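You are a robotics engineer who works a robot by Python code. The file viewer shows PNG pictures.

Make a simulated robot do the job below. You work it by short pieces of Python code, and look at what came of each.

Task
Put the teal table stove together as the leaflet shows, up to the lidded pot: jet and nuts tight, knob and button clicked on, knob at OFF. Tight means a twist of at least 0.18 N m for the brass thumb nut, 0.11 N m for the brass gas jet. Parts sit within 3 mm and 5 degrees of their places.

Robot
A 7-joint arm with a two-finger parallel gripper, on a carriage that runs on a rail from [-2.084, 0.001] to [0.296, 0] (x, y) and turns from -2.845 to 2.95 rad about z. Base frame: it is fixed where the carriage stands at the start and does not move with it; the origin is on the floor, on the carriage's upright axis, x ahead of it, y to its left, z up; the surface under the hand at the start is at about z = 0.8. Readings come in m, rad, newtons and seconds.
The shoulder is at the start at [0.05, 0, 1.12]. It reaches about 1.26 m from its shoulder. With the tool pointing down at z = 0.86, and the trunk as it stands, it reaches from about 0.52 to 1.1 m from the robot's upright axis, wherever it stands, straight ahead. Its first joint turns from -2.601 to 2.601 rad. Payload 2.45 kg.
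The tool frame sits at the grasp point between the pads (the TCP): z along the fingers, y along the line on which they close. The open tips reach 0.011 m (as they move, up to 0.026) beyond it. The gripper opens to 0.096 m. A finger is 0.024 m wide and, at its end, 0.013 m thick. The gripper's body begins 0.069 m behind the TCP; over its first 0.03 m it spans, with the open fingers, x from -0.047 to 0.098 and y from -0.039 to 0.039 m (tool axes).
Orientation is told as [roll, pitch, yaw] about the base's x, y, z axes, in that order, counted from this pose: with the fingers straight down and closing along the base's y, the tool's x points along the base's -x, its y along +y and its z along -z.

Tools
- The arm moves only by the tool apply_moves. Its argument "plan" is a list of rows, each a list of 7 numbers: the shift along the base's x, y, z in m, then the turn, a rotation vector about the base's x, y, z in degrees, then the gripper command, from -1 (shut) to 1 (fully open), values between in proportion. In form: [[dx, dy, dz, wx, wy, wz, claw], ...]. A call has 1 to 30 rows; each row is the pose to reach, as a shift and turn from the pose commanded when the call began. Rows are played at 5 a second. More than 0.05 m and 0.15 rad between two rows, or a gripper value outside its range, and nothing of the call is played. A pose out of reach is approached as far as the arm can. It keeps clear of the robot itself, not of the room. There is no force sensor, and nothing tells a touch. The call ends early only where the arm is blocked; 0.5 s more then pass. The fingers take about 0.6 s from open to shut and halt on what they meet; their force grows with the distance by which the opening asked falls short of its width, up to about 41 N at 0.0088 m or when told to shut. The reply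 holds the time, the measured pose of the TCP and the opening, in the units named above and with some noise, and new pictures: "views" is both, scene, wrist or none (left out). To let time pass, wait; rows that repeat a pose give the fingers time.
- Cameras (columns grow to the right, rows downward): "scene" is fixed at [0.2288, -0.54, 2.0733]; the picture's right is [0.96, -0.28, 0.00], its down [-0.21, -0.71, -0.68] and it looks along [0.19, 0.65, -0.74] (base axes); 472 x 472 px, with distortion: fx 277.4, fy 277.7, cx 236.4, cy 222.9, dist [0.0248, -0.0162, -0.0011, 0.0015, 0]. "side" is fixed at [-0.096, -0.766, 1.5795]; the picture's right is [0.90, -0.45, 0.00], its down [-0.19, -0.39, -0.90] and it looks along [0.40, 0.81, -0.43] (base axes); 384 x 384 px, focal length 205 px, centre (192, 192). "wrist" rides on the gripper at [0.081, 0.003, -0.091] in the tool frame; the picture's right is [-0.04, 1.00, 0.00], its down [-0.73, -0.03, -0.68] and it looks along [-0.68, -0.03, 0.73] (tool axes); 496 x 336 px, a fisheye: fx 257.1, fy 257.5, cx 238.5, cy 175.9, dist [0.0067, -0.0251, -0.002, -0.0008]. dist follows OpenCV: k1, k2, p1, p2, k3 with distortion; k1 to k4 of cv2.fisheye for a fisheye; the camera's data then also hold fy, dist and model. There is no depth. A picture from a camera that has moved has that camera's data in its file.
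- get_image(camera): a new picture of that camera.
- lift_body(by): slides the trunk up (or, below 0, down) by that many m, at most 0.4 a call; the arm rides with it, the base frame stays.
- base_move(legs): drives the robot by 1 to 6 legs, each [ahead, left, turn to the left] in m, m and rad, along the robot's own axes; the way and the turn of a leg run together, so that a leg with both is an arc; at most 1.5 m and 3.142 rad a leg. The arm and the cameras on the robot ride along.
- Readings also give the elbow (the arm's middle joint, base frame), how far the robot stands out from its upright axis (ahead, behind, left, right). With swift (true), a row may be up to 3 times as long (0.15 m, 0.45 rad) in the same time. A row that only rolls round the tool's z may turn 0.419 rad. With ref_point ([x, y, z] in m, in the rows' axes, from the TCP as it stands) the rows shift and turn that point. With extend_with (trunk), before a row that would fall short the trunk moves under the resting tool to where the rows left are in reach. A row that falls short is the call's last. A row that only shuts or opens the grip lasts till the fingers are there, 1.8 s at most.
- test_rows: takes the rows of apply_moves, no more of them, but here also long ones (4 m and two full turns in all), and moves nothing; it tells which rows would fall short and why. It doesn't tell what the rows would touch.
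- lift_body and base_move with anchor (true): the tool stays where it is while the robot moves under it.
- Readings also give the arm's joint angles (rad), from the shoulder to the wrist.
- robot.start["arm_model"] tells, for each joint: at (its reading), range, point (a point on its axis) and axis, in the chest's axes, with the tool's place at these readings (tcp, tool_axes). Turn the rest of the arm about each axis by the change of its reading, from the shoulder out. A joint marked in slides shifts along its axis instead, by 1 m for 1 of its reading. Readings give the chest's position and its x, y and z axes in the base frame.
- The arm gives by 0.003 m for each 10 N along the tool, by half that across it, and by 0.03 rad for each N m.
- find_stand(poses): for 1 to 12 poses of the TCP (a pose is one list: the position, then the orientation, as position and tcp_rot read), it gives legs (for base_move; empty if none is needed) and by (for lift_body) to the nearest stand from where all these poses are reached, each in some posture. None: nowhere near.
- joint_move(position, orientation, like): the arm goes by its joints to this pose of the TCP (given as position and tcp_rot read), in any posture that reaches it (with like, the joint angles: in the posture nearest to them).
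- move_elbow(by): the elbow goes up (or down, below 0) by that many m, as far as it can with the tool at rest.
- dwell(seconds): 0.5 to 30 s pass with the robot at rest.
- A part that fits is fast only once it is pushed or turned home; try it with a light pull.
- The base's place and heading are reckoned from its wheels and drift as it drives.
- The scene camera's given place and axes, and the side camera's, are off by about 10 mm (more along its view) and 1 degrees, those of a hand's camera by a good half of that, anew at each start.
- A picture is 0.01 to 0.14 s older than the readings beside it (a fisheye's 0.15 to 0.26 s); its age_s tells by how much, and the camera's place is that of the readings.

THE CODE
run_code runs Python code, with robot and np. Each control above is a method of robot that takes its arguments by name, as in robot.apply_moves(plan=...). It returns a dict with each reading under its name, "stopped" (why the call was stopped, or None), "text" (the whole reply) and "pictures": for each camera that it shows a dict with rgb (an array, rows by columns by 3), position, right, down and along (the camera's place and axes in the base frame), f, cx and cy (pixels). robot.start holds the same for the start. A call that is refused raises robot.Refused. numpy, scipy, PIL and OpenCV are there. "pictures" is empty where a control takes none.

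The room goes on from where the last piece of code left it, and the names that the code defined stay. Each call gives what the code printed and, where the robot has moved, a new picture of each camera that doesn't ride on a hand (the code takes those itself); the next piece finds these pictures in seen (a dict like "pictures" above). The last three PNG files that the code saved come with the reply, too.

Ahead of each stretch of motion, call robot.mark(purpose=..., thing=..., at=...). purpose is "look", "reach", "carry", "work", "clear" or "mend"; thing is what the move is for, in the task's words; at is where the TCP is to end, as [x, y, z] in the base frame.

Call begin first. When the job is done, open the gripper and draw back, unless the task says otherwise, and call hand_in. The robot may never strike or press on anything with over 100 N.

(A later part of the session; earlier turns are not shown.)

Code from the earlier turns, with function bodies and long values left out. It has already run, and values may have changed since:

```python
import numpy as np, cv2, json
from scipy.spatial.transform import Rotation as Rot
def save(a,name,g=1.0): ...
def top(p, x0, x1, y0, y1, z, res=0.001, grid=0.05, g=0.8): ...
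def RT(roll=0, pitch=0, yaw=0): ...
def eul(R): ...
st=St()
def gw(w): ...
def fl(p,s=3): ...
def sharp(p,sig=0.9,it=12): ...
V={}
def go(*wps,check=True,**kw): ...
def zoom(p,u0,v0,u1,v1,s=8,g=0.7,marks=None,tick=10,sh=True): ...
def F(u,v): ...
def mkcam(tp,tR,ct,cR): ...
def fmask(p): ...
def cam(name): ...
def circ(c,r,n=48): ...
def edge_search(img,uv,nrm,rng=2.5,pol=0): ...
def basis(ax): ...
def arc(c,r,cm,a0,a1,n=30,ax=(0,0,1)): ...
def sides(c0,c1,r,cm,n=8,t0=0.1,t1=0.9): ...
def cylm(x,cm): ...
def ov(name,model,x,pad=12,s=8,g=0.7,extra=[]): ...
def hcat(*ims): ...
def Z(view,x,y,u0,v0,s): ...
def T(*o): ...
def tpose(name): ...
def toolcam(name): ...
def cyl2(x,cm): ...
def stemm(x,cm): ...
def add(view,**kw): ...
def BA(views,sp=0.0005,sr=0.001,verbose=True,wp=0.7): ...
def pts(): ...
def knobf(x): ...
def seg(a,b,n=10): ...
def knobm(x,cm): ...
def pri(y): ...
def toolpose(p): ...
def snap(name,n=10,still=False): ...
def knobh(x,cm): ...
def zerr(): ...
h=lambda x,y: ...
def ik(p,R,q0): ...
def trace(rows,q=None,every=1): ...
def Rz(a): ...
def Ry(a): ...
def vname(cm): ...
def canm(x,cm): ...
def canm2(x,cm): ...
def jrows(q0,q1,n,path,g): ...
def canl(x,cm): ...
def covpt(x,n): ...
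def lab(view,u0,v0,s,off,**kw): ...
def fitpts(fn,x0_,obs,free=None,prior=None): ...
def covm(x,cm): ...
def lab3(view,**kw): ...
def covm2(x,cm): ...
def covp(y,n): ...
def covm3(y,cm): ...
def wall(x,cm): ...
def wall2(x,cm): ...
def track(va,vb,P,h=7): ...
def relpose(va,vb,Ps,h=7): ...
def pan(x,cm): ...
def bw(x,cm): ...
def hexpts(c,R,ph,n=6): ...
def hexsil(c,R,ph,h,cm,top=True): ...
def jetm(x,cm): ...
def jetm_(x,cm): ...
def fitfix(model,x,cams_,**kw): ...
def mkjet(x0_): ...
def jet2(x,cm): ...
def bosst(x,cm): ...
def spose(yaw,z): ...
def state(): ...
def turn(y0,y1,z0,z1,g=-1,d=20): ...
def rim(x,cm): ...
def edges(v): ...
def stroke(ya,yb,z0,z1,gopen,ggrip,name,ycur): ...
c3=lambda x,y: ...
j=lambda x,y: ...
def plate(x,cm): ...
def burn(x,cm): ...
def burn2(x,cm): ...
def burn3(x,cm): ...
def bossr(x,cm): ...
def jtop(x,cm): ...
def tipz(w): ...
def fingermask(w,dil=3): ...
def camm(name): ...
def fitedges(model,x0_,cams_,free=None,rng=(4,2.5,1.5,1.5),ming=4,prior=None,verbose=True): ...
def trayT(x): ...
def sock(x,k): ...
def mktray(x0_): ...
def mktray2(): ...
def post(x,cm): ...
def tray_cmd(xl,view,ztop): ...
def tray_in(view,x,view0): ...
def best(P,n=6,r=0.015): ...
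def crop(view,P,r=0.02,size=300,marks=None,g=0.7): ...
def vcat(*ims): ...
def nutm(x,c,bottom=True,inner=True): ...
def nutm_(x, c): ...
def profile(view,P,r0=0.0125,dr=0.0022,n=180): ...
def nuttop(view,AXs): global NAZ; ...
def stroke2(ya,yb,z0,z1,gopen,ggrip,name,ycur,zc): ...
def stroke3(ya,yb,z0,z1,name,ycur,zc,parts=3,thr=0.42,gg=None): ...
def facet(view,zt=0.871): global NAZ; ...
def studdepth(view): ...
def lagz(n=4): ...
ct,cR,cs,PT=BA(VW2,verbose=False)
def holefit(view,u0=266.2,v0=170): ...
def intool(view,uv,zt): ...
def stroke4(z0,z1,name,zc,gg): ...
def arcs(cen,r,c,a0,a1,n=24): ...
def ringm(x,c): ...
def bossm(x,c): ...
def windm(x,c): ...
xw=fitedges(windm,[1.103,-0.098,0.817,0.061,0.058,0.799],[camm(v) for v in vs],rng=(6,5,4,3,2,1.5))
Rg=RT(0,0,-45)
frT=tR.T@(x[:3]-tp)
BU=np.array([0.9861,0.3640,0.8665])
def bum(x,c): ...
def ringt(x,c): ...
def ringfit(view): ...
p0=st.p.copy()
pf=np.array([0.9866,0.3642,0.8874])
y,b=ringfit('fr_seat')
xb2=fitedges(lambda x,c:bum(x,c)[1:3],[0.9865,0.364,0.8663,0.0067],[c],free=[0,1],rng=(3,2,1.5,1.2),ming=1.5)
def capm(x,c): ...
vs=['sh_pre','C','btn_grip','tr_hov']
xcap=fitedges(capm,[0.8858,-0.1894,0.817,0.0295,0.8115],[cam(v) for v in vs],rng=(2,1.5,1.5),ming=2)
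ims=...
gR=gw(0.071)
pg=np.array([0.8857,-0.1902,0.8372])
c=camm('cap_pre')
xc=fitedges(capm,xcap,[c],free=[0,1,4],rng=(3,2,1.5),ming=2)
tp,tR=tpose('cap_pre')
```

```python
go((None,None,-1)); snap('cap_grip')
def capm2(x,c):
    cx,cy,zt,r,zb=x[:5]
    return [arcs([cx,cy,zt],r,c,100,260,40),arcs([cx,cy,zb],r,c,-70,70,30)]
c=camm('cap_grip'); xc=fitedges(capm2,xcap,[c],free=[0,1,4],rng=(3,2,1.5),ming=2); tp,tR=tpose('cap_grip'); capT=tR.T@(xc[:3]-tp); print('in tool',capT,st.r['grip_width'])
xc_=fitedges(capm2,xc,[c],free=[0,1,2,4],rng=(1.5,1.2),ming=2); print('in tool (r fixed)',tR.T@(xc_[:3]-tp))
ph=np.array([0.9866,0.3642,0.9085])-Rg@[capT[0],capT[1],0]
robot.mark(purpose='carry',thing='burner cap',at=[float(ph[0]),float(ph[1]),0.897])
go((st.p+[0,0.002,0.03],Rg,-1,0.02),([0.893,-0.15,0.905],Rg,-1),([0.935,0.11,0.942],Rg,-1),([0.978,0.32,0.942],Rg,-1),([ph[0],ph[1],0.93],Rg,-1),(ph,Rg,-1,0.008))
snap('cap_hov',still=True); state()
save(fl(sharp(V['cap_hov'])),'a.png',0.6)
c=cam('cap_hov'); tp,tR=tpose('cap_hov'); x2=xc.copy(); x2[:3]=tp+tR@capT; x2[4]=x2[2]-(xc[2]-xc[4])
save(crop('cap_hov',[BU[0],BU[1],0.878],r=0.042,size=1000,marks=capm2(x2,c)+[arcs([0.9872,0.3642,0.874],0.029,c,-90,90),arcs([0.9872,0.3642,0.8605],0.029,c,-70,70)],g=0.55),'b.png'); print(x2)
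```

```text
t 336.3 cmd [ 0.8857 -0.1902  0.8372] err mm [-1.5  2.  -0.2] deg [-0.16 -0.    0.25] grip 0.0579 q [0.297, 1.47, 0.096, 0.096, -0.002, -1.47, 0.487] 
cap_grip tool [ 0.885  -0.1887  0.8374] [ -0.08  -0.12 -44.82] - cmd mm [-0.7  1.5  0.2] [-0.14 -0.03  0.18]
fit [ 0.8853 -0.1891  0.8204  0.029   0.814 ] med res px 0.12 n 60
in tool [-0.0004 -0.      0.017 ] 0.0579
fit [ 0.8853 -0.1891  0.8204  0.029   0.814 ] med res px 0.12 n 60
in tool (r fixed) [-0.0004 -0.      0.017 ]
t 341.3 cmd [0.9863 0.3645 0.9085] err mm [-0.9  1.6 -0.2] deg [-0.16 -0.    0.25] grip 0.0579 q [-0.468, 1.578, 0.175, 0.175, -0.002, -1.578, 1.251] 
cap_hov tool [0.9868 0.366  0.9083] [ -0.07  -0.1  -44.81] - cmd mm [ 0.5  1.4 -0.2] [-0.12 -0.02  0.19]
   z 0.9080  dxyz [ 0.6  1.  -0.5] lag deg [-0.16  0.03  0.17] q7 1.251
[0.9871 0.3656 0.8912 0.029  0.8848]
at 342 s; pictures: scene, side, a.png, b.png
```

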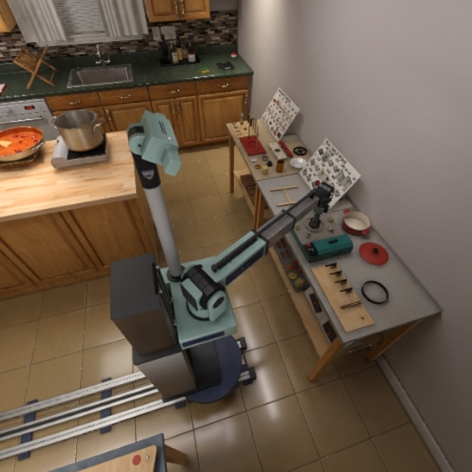

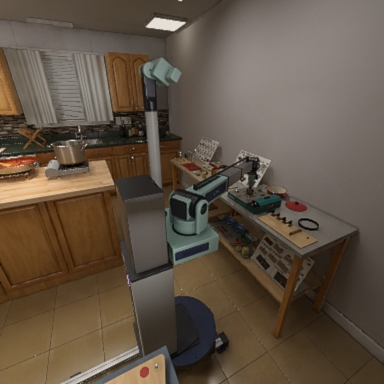

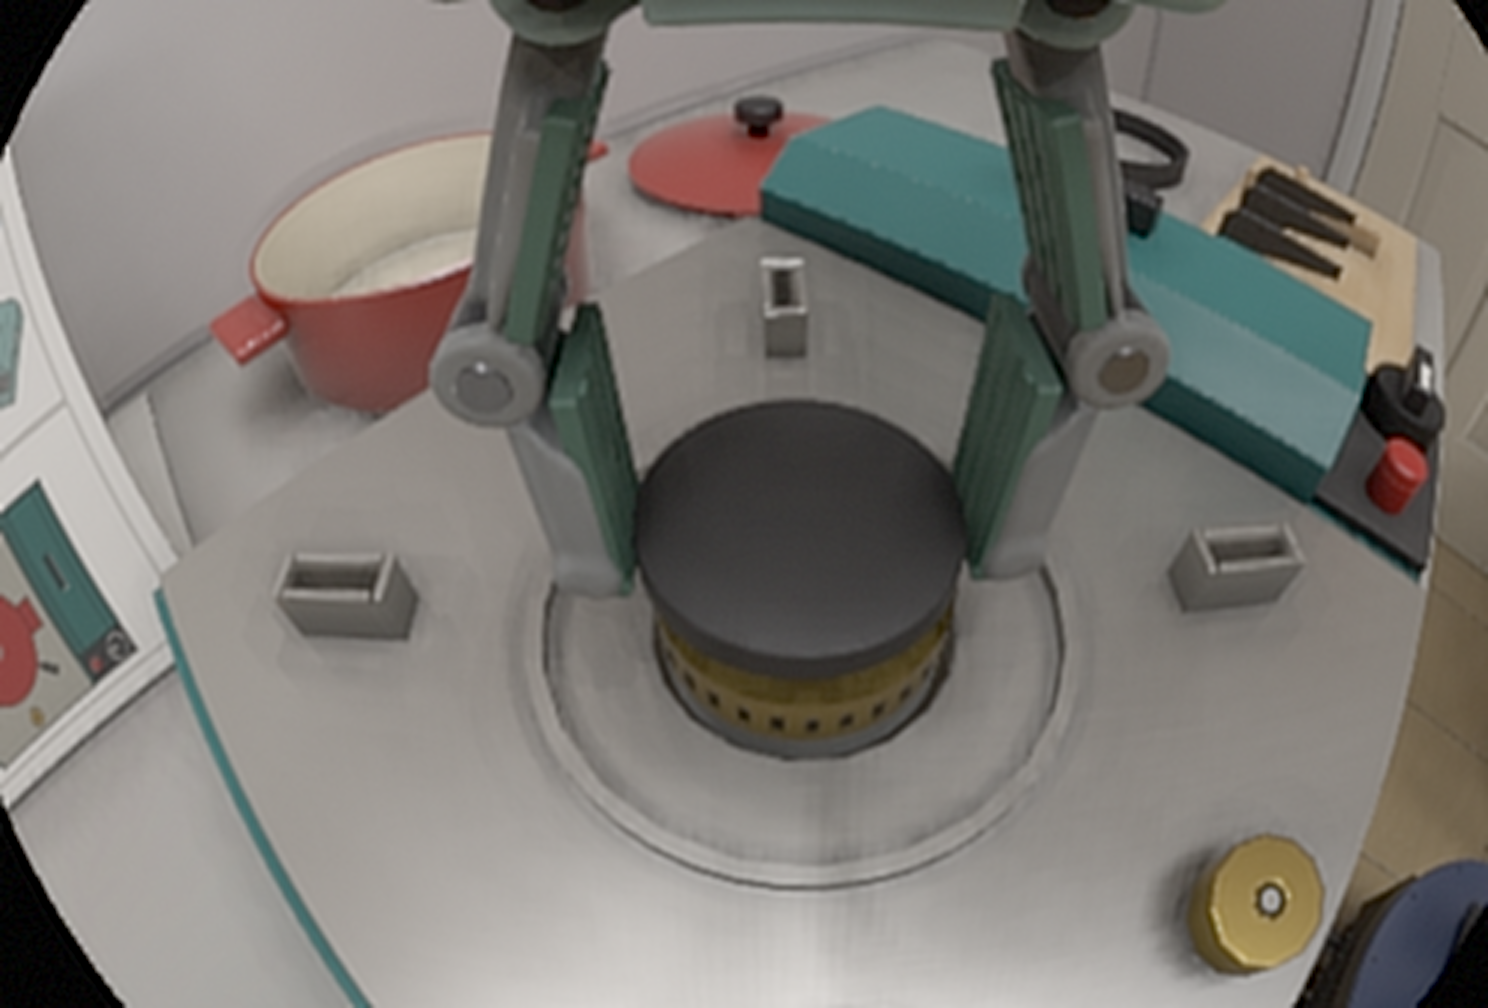

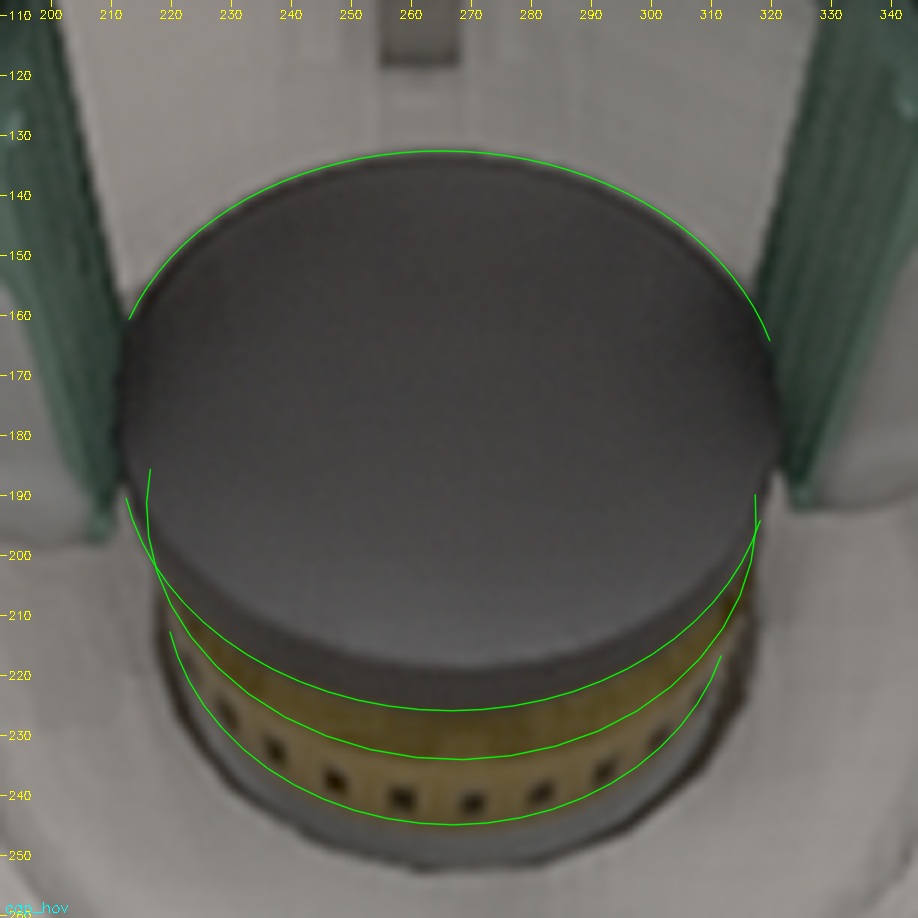

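```python
def sockc(k,z=0.866): a=np.radians(45+90*k-0.4); return np.array([0.9862+0.1*np.cos(a),0.3636+0.1*np.sin(a),z])
def sockpts(k):
    a=np.radians(45+90*k-0.4); d=np.array([np.cos(a),np.sin(a),0]); return [sockc(k)+d*0.012,sockc(k)-d*0.012]
LM=sockpts(0)+sockpts(2)+[sockc(3),np.array([0.8784,0.3642,0.871]),np.array([0.8784,0.2249,0.875]),np.array([1.2349,0.1147,0.835]),np.array([1.232,0.418,0.865])]
def withpose(view,tp,tR):
    c=mkcam(tp,tR,ct,cR); c['rgb']=V[view]['rgb']; c['mask']=camm(view)['mask']; return c
c=cam('cap_hov'); save(zoom(c,0,0,496,336,3,marks=[p[None] for p in LM],tick=50),'a.png')
tpd,tRd=relpose('cap_hov','fr_done',LM,h=8); print(tpd,eul(tRd))
xr=fitedges(ringm,[0.987,0.3642,0.874,0.0291,0.0185,0.8665],[withpose('fr_done',tpd,tRd)],free=[0,1,2,5],rng=(3,2,1.5))
xr_=fitedges(ringm,[0.987,0.3642,0.874,0.0291,0.0185,0.8665],[withpose('fr_done',tpd,tRd)],free=[0,1,5],rng=(3,2,1.5))
tps,tRs=relpose('cap_hov','fr_seat',LM,h=8); print(tps,eul(tRs),'ring then',tps+tRs@frT)
def rnear(x,c): return [arcs([x[0],x[1],x[2]],0.0291,c,-60,60,40),arcs([x[0],x[1],x[2]-0.0136],0.0291,c,-60,60,40)]
xn=fitedges(rnear,[0.987,0.3642,0.874],[c],free=[0,1],rng=(2,1.5,1.2),ming=1.5)
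xc2=fitedges(capm2,x2,[camm('cap_hov')],free=[0,1],rng=(2,1.5),ming=1.5)
print('offsets mm',(xr[:2]-xc2[:2])*1000,(xr_[:2]-xc2[:2])*1000,(xn[:2]-xc2[:2])*1000)
```

```text
res [ 0.12  0.1   0.   -0.01 -0.1   0.16 -0.22  0.14 -0.29 -0.08  0.14 -0.09  0.25 -0.13  0.13  0.06 -0.09 -0.29] q [0.13 0.15 0.12 0.16 0.34 0.17 0.09 0.08 0.07]
[0.9861 0.365  0.9151] [ -0.0933  -0.0614 -44.8508]
fit [0.9866 0.3644 0.874  0.0291 0.0185 0.8658] med res px 0.07 n 102
fit [0.9866 0.3644 0.874  0.0291 0.0185 0.8658] med res px 0.07 n 102
res [-0.11 -0.04  0.08 -0.01  0.08 -0.3   0.59 -0.11  0.05 -0.55 -0.12  0.25 -0.86  0.65 -0.28  0.06  0.46  1.57] q [0.19 0.33 0.22 0.28 0.29 0.43 0.2  0.18 0.07]
[0.986  0.3644 0.8873] [  0.0422  -0.1487 -44.6288] ring then [0.9859 0.3643 0.8734]
fit [0.9867 0.3642 0.874 ] med res px 0.15 n 80
fit [0.9871 0.3658 0.8912 0.029  0.8848] med res px 0.09 n 61
offsets mm [-0.5678 -1.3731] [-0.5656 -1.3759] [-0.4594 -1.5698]
at 342 s; pictures: a.png
```

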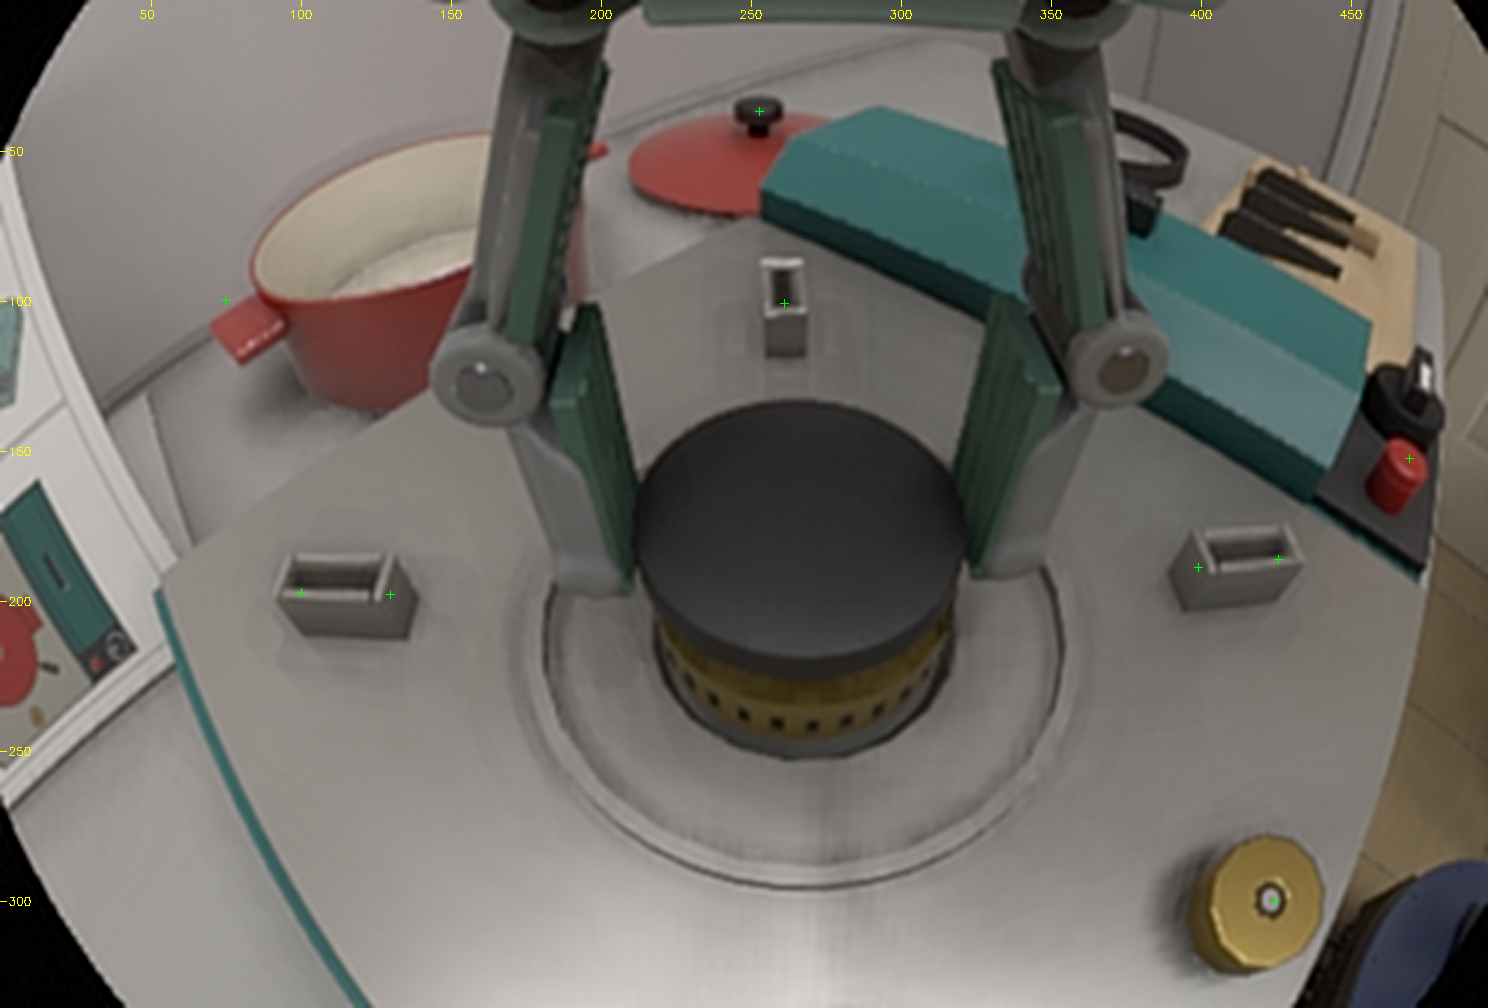

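```python
def capoff(view):
    c=cam(view); tp,tR=tpose(view); x2=xc.copy(); x2[:3]=tp+tR@capT; x2[4]=x2[2]-(xc[2]-xc[4])
    xn=fitedges(rnear,[0.987,0.3642,0.874],[c],free=[0,1],rng=(2,1.5,1.2),ming=1.5,verbose=False)
    tp2,tR2=relpose('cap_hov',view,LM,h=8)
    print('direct',(xn[:2]-x2[:2])*1000,'by landmarks',(xr[:2]-(tp2+tR2@(capT+[0,0,0.014]))[:2])*1000,'spigot z',tp2[2]-0.0315)
go((st.p+[-0.0005,-0.0013,-0.0014],None,-1,0.001)); snap('cap_hov2',still=True); state(); capoff('cap_hov'); capoff('cap_hov2')
```

```text
t 342.3 cmd [0.9858 0.3632 0.9071] err mm [0.1 1.8 1.8] deg [-0.16 -0.    0.25] grip 0.0579 q [-0.468, 1.576, 0.175, 0.175, -0.002, -1.576, 1.251] 
cap_hov2 tool [0.9871 0.3648 0.9074] [ -0.09  -0.12 -44.85] - cmd mm [1.3 1.6 0.3] [-0.14 -0.02  0.15]
   z 0.9080  dxyz [1.8 1.1 0.9] lag deg [-0.12 -0.04  0.13] q7 1.25
res [-0. -0.  0. -0. -0.  0. -0.  0.  0. -0. -0. -0.  0.  0. -0. -0. -0.  0.] q [0. 0. 0. 0. 0. 0. 0. 0. 0.]
direct [-0.4123 -1.4075] by landmarks [-0.5257 -1.1815] spigot z 0.8767583341186752
res [ 0.03 -0.04  0.03  0.01  0.04  0.11 -0.1  -0.04 -0.12 -0.32  0.07  0.01 -0.02  0.07  0.04 -0.02  0.01  0.12] q [0.1  0.12 0.14 0.21 0.39 0.19 0.04 0.05 0.06]
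direct [-0.0936  0.1413] by landmarks [-0.1279  0.4672] spigot z 0.8759235218272473
at 343 s; pictures: scene, side
```

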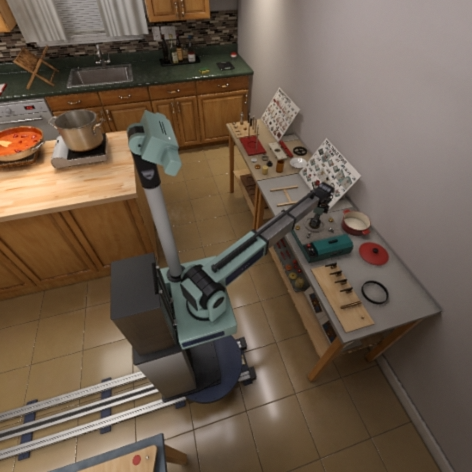

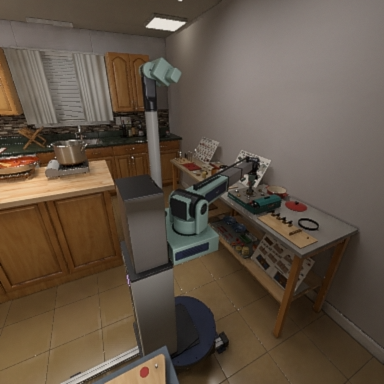

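```python
p0=st.p.copy()
go((p0+[0,0.0001,-0.0048],None,-1,0.0012)); pm,e=state(); snap('cap_in')
if pm[2]-st.p[2]<0.0014:
    go((np.r_[st.p[:2],0.8968],None,-1,0.002)); snap('cap_seat',still=True); state()
    save(hcat(zoom(cam('cap_in'),200,120,335,260,5,0.55),zoom(cam('cap_seat'),200,120,335,260,5,0.55)),'a.png')
else:
    snap('cap_in',still=True); state(); capoff('cap_in')
    save(hcat(zoom(cam('cap_hov2'),200,120,335,260,5,0.55),zoom(cam('cap_in'),200,120,335,260,5,0.55)),'a.png')
```

```text
t 344.1 cmd [0.9858 0.3633 0.9023] err mm [1.4 0.1 2.7] deg [-0.32 -0.24  0.31] grip 0.0579 q [-0.468, 1.573, 0.175, 0.175, -0.007, -1.573, 1.251] 
   z 0.9053  dxyz [2.3 0.6 3. ] lag deg [-0.35 -0.21  0.19] q7 1.251
cap_in tool [0.9873 0.3642 0.9054] [ -0.08  -0.37 -44.78] - cmd mm [1.5 0.9 3.1] [-0.31 -0.21  0.22]
cap_in tool [0.9875 0.3644 0.9053] [ -0.14  -0.39 -44.8 ] - cmd mm [1.7 1.1 3. ] [-0.38 -0.18  0.2 ]
   z 0.9053  dxyz [2.3 0.7 3. ] lag deg [-0.36 -0.17  0.19] q7 1.251
res [-0.07 -0.06  0.02 -0.03  0.15  0.08 -0.03 -0.1   0.09  0.01  0.    0.03 -0.17  0.03 -0.05 -0.07  0.02  0.26] q [0.11 0.17 0.11 0.15 0.29 0.19 0.06 0.05 0.06]
direct [-0.1421  0.6289] by landmarks [-0.251   1.1252] spigot z 0.8740469022226771
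at 345 s; pictures: scene, side, a.png
```

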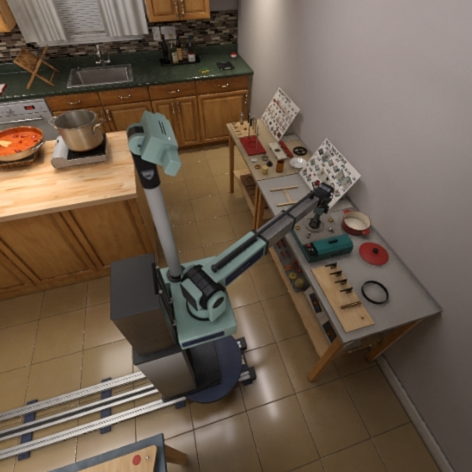

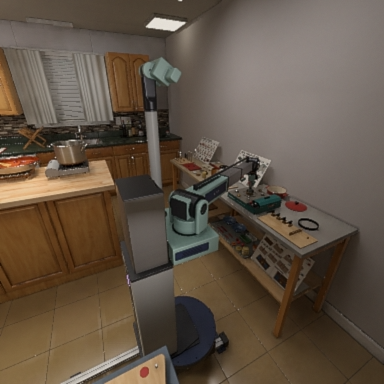

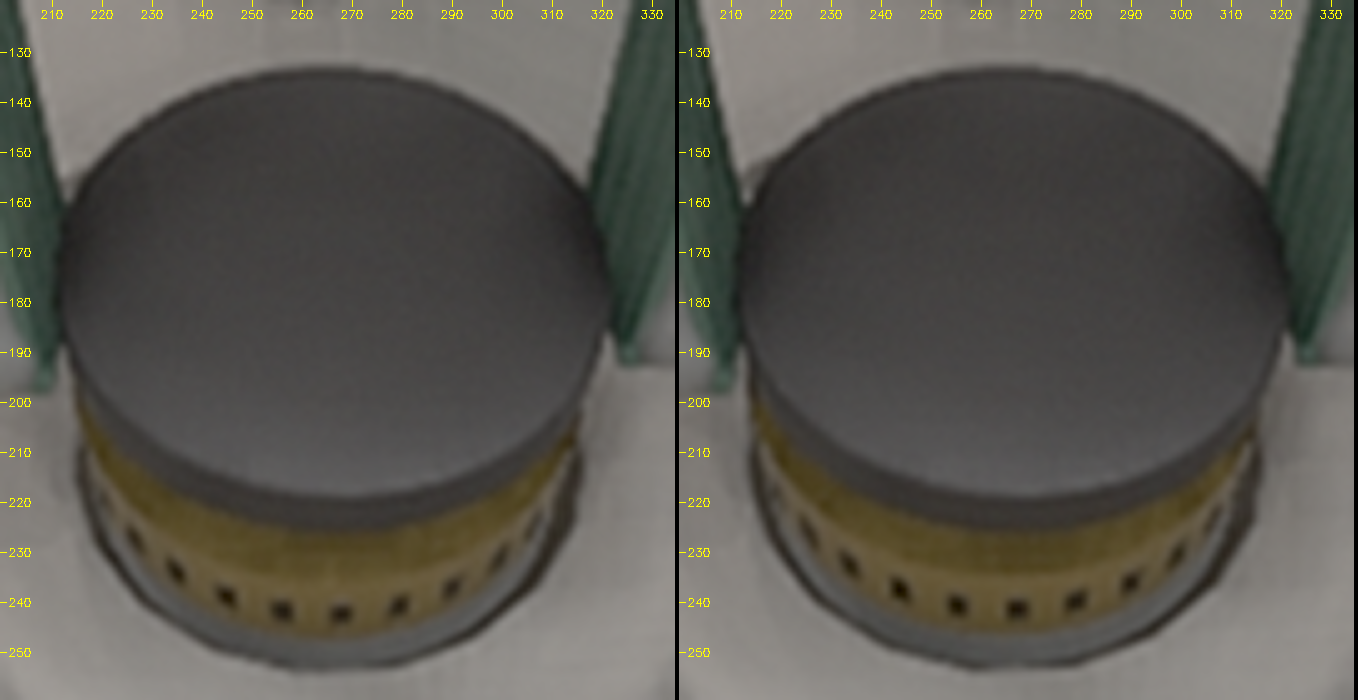

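```python
robot.mark(purpose='mend',thing='burner cap',at=[0.9857,0.3642,0.897])
p0=st.p.copy()
go((p0+[0,0.0002,0.0038],None,-1,0.004),(p0+[-0.0002,0.0009,0.0042],None,-1,0.004)); snap('cap_up',still=True); state(); capoff('cap_up')
```

```text
t 345.3 cmd [0.9856 0.3642 0.9065] err mm [ 0.2  1.4 -1.2] deg [-0.24 -0.    0.19] grip 0.0579 q [-0.468, 1.574, 0.175, 0.175, -0.002, -1.574, 1.251] 
cap_up tool [0.9867 0.3658 0.9066] [ -0.07  -0.15 -44.85] - cmd mm [1.1 1.6 0.1] [-0.15 -0.06  0.15]
   z 0.9066  dxyz [1.6 1.3 0.1] lag deg [-0.15 -0.04  0.15] q7 1.251
res [-0.01 -0.05  0.09  0.01  0.04  0.12 -0.09 -0.1  -0.1  -0.17  0.01 -0.03  0.07  0.14  0.1  -0.01 -0.09  0.19] q [0.14 0.12 0.19 0.2  0.29 0.13 0.06 0.06 0.04]
direct [ 0.3569 -0.8327] by landmarks [ 0.3975 -0.3556] spigot z 0.8746156911830733
at 346 s; pictures: scene, side
```

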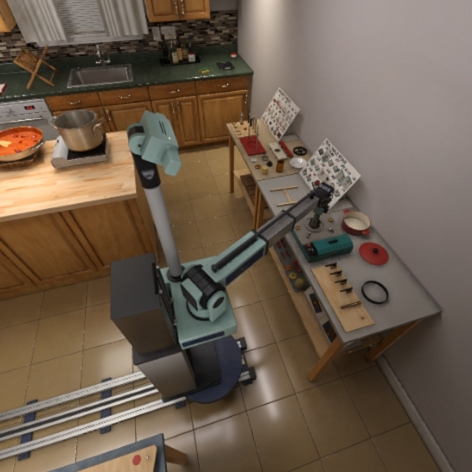

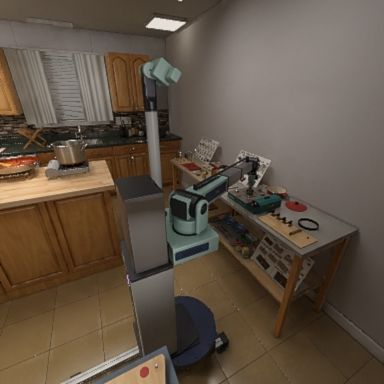

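```python
p0=st.p.copy()
go((p0+[0,-0.0001,-0.0036],None,-1,0.0012)); snap('cap_in2',still=True); pm,e=state(); capoff('cap_in2')
def capt(x,c):
    R=Rot.from_rotvec([x[5],x[6],0]).as_matrix(); o=np.array(x[:3])
    return [o+(L-o)@R.T for L in capm2(x,c)+[arcs(x[:3],x[3]-0.0003,c,-60,60,30)]]
for v in ['cap_hov2','cap_in','cap_up','cap_in2']:
    tp,tR=tpose(v); x2=xc.copy(); x2[:3]=tp+tR@capT; x2[4]=x2[2]-(xc[2]-xc[4])
    y=fitedges(capt,np.r_[x2,0,0],[camm(v)],free=[0,1,5,6],rng=(2,1.5),ming=1.5,verbose=False)
    print(v,np.round(tR.T@(y[:3]-tp)*1000,2),np.round(np.degrees(tR.T@[y[5],y[6],0]),2))
save(hcat(zoom(cam('cap_up'),200,120,335,260,5,0.55),zoom(cam('cap_in2'),200,120,335,260,5,0.55)),'a.png')
```

```text
t 346.9 cmd [0.9856 0.3641 0.9029] err mm [-0.6 -0.5  0.4] deg [-0.24 -0.    0.19] grip 0.0579 q [-0.466, 1.571, 0.175, 0.175, -0.002, -1.573, 1.25] 
cap_in2 tool [0.987  0.3638 0.903 ] [ -0.11  -0.11 -44.82] - cmd mm [ 1.3 -0.3  0.1] [-0.16 -0.    0.18]
   z 0.9035  dxyz [ 1.8 -0.4  0.6] lag deg [-0.15 -0.04  0.12] q7 1.25
res [-0.09 -0.04  0.08 -0.01  0.16  0.08  0.11 -0.11 -0.2  -0.13 -0.06 -0.01 -0.05  0.24 -0.11 -0.03  0.22  0.32] q [0.11 0.2  0.14 0.16 0.31 0.19 0.07 0.07 0.06]
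direct [0.0885 0.1705] by landmarks [-0.224   0.5781] spigot z 0.8717993973263157
cap_hov2 [-0.37 -0.23 17.05] [-0.96 -0.01  0.  ]
cap_in [-0.37 -0.27 17.05] [-0.99 -0.32  0.01]
cap_up [-0.38 -0.27 17.05] [-1.09 -0.02  0.  ]
cap_in2 [-0.38 -0.28 17.05] [-0.95 -0.1   0.  ]
at 347 s; pictures: scene, side, a.png
```

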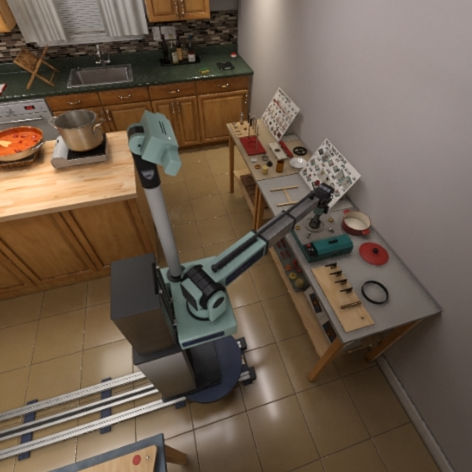

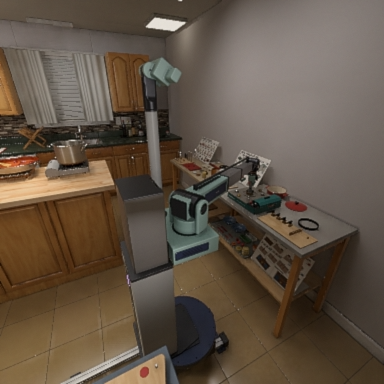

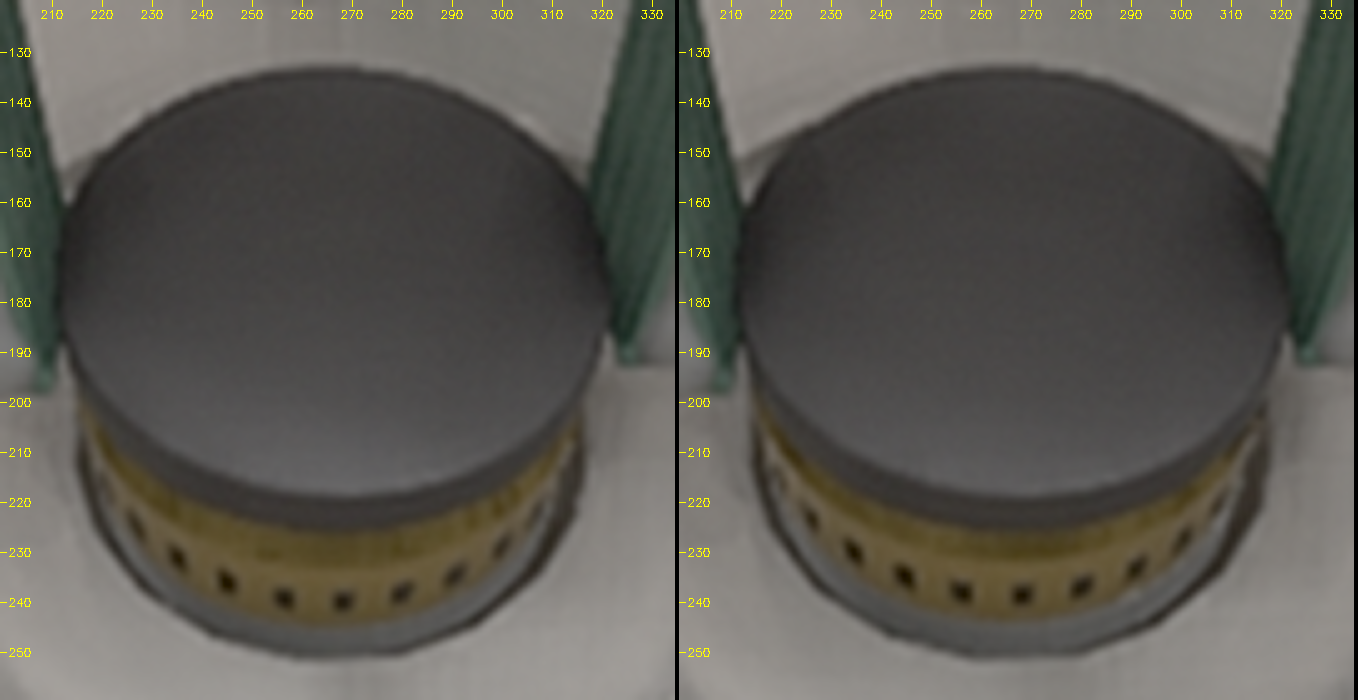

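```python
robot.mark(purpose='carry',thing='burner cap',at=[0.9856,0.3641,0.8968])
go((np.r_[st.p[:2],0.8968],None,-1,0.002)); snap('cap_seat',still=True); state(); capoff('cap_seat')
save(hcat(zoom(cam('cap_in2'),200,120,335,260,5,0.55),zoom(cam('cap_seat'),200,120,335,260,5,0.55)),'a.png')
vs=['cov_pre','C','n1_pre','fr_pre','cap_pre']
for v in vs: fitedges(windm,xw,[camm(v)],free=[0,1],rng=(3,2,1.5))
xw=fitedges(windm,xw,[camm(v) for v in vs],rng=(3,2,1.5))
# the plate's raised ring
def rrm(x,c):
    cx,cy,zt,ro,ri,zb=x[:6]
    return [arcs([cx,cy,zt],ri,c,130,230,40),arcs([cx,cy,zb],ri,c,135,225,40),arcs([cx,cy,zt],ro,c,-60,60,40),arcs([cx,cy,zb],ro,c,-60,60,40)]
vs=['tr_seat','n1_f1','n1_t2','fr_done','n2_f2','nf_1']
xrr=fitedges(rrm,[0.9862,0.3637,0.861,0.057,0.054,0.856],[camm(v) for v in ['tr_seat','n1_f1','n2_f2','nf_1']],rng=(2,1.5,1.2),ming=2)
ims=[crop(v,[0.9862,0.3637,0.858],r=0.066,size=700,marks=rrm(xrr,cam(v))) for v in ['tr_seat','n1_f1','cap_seat','nf_1']]
save(vcat(hcat(*ims[:2]),hcat(*ims[2:])),'b.png')
```

```text
t 348.4 cmd [0.9856 0.3641 0.8968] err mm [-0.  -0.6  3.6] deg [-0.28  0.04  0.19] grip 0.0579 q [-0.466, 1.566, 0.175, 0.175, -0.002, -1.567, 1.25] 
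cap_seat tool [0.9865 0.3648 0.8996] [ -0.21  -0.14 -44.8 ] - cmd mm [0.9 0.7 2.8] [-0.25  0.05  0.2 ]
   z 0.9001  dxyz [1.3 0.1 3.3] lag deg [-0.25  0.06  0.15] q7 1.251
res [-0.08 -0.04  0.09 -0.01  0.21 -0.03  0.14 -0.18 -0.06 -0.16 -0.07  0.09 -0.29  0.45 -0.13 -0.02  0.26  0.62] q [0.13 0.2  0.18 0.17 0.27 0.22 0.1  0.1  0.06]
direct [ 0.7269 -1.042 ] by landmarks [0.304  0.6396] spigot z 0.8674465671801185
fit [ 1.0963 -0.0926  0.8179  0.0612  0.0578  0.7992] med res px 0.10 n 158
fit [ 1.0964 -0.0923  0.8179  0.0612  0.0578  0.7992] med res px 0.13 n 147
fit [ 1.0962 -0.0936  0.8179  0.0612  0.0578  0.7992] med res px 0.14 n 148
fit [ 1.0945 -0.0935  0.8179  0.0612  0.0578  0.7992] med res px 0.15 n 91
fit [ 1.096  -0.0931  0.8179  0.0612  0.0578  0.7992] med res px 0.11 n 156
fit [ 1.0961 -0.0928  0.8179  0.061   0.0576  0.7992] med res px 0.18 n 703
fit [0.9858 0.363  0.8622 0.0575 0.0528 0.8574] med res px 0.29 n 581
at 349 s; pictures: scene, side, a.png, b.png
```

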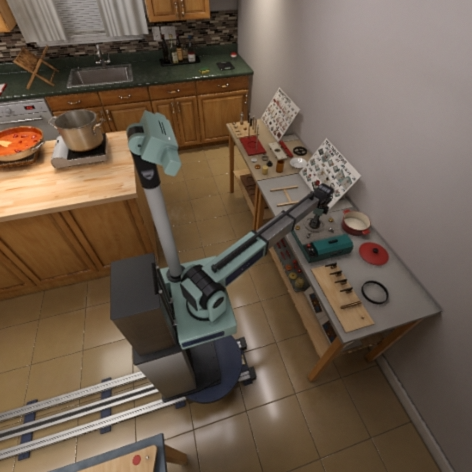

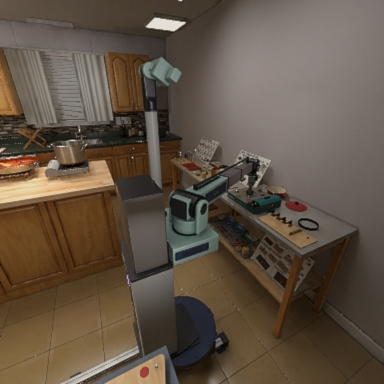

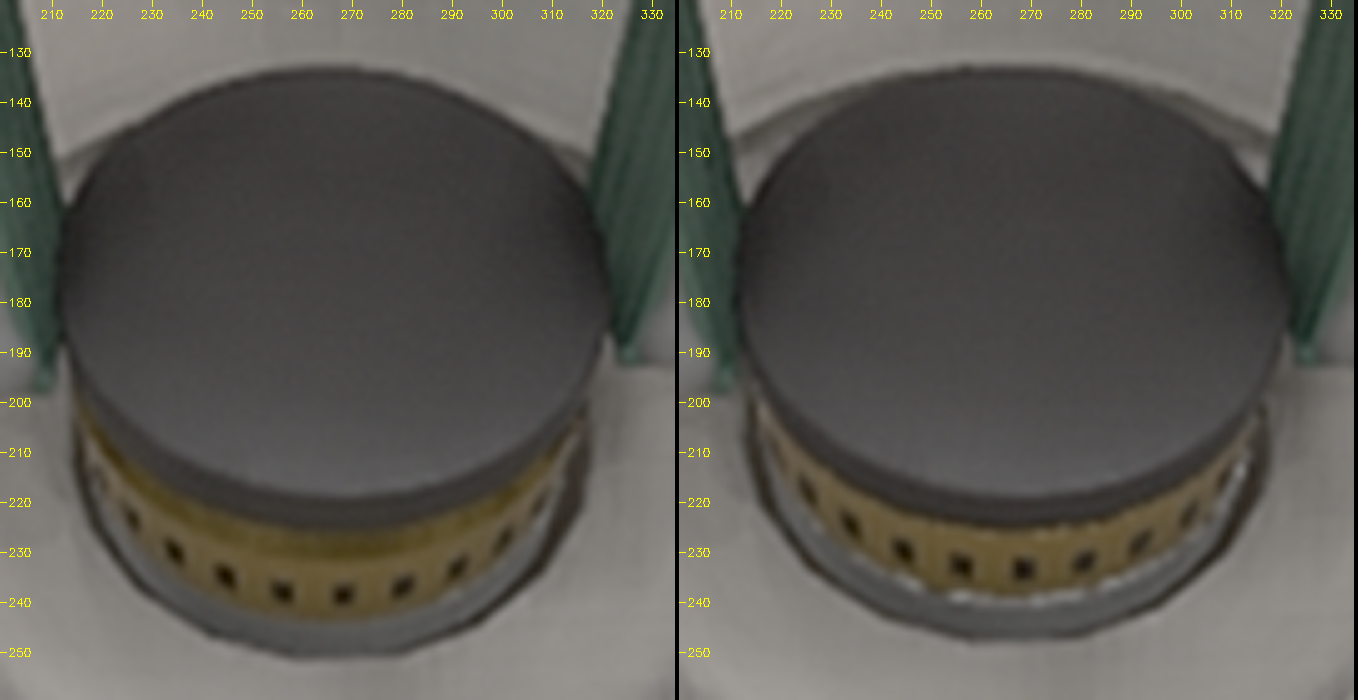

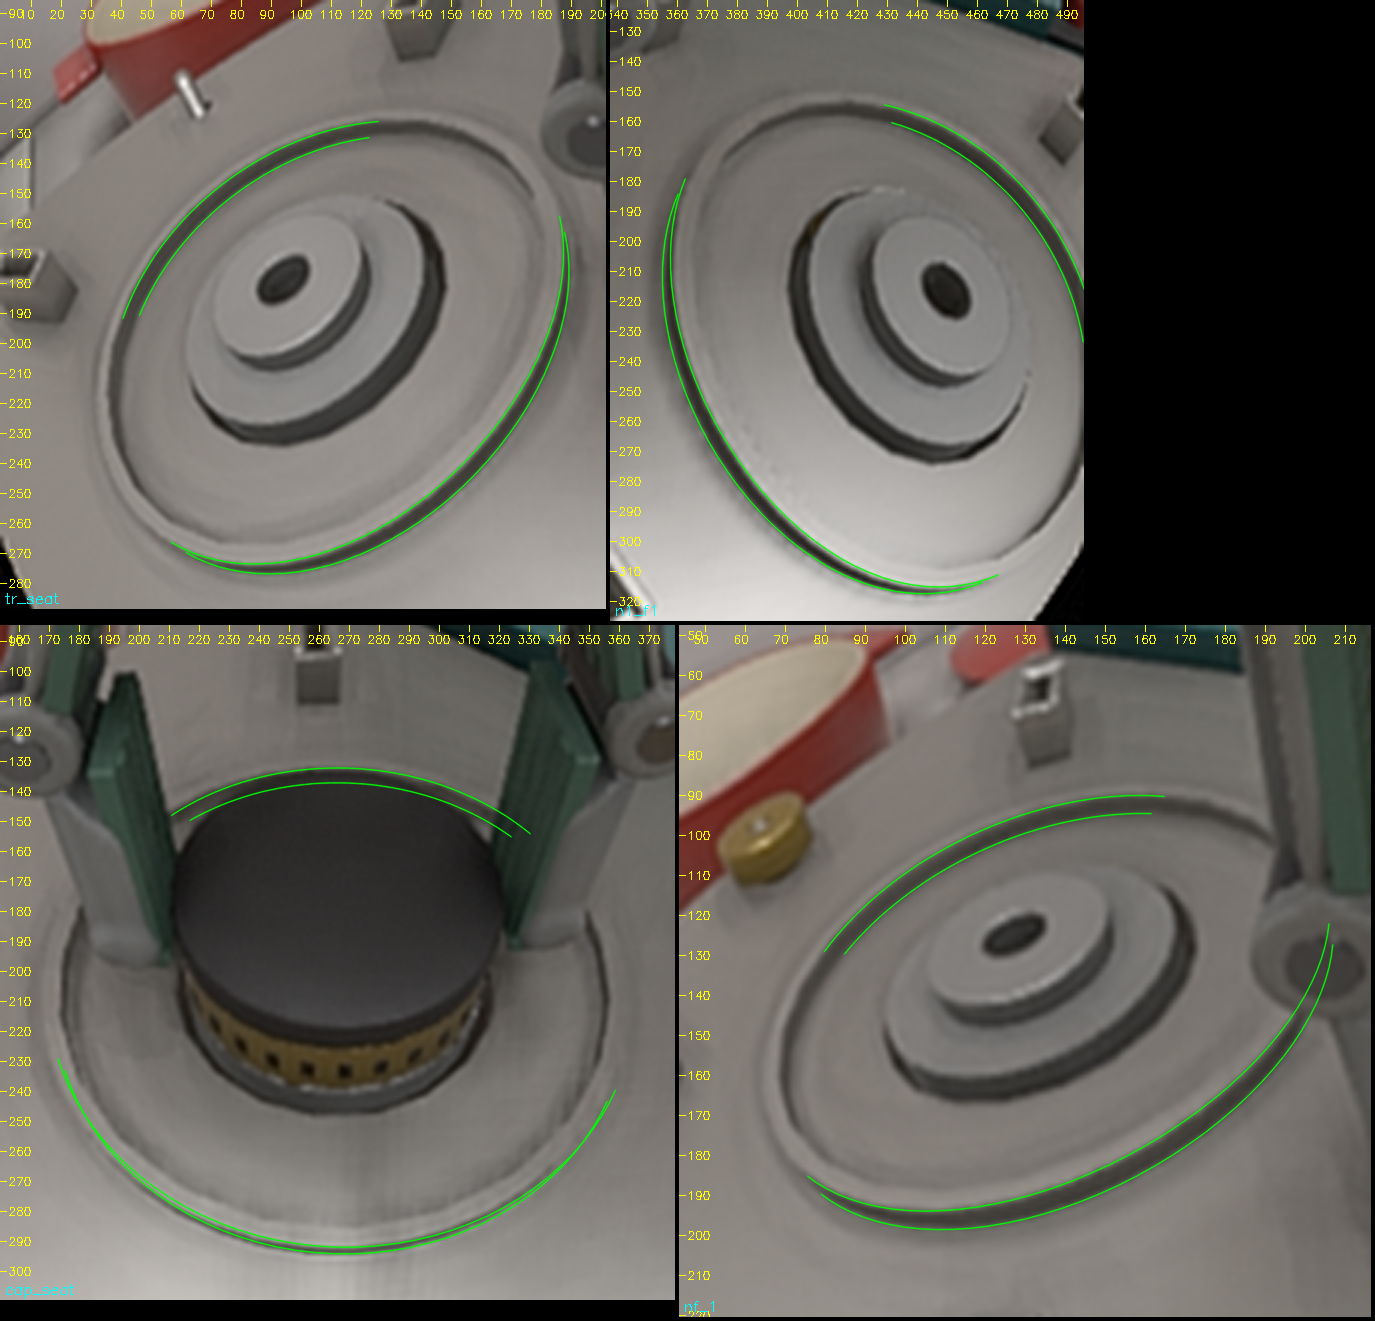

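```python
robot.mark(purpose='clear',thing='burner cap',at=[0.9856,0.3641,0.925])
gR=gw(0.070)
go((st.p+[0,0,0.002],None,gR))
go((st.p+[0,0,0.028],RT(0,0,-43),gR,0.02)); snap('cap_done')
R0=RT(0,0,0); gW=gw(0.022)
pg=np.array([1.0961+0.0005,-0.0928-0.0591-0.0007,0.8330])
robot.mark(purpose='reach',thing='wind ring',at=list(map(float,pg)))
go(([0.997,0.315,0.94],RT(0,0,-39),gw(0.06)),([1.04,0.125,0.94],RT(0,0,-20),gW),([1.085,-0.10,0.905],RT(0,0,-3),gW),([1.095,-0.148,0.88],R0,gW),([pg[0],pg[1],0.858],R0,gW,0.025),(pg,R0,gW,0.009))
snap('wr_pre',still=True); state()
c=camm('wr_pre'); xw2=fitedges(windm,xw,[c],free=[0,1],rng=(3,2,1.5)); tp,tR=tpose('wr_pre'); print('in tool',tR.T@(xw2[:3]-tp))
save(fl(sharp(V['cap_done'])),'a.png',0.7)
save(fl(sharp(V['wr_pre'])),'b.png',0.6)
```

```text
t 349.8 cmd [0.9856 0.3641 0.8988] err mm [0.3 1.5 2. ] deg [-0.32  0.24  0.19] grip 0.07 q [-0.468, 1.566, 0.175, 0.175, -0.003, -1.569, 1.251] 
t 350.6 cmd [0.9856 0.3641 0.9268] err mm [-0.9  2.4 -0.4] deg [-0.16  0.08  0.2 ] grip 0.07 q [-0.469, 1.599, 0.175, 0.175, -0.003, -1.6, 1.218] 
cap_done tool [0.9859 0.3661 0.926 ] [ -0.15  -0.07 -42.83] - cmd mm [ 0.3  1.9 -0.8] [-0.16  0.06  0.17]
t 354.9 cmd [ 1.0966 -0.1526  0.833 ] err mm [-1.   0.4 -1.7] deg [-0.11 -0.17  0.11] grip 0.022 q [0.183, 1.487, 0.194, 0.194, -0.003, -1.485, -0.182] 
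wr_pre tool [ 1.0959 -0.1528  0.8323] [-0.16 -0.11  0.04] - cmd mm [-0.7 -0.2 -0.7] [-0.16 -0.11  0.04]
   z 0.8321  dxyz [-0.4 -0.8 -0.9] lag deg [-0.17 -0.11  0.01] q7 -0.182
fit [ 1.0959 -0.0932  0.8179  0.061   0.0576  0.7992] med res px 0.20 n 131
in tool [-0.      0.0596  0.0142]
at 355 s; pictures: scene, side, a.png, b.png
```

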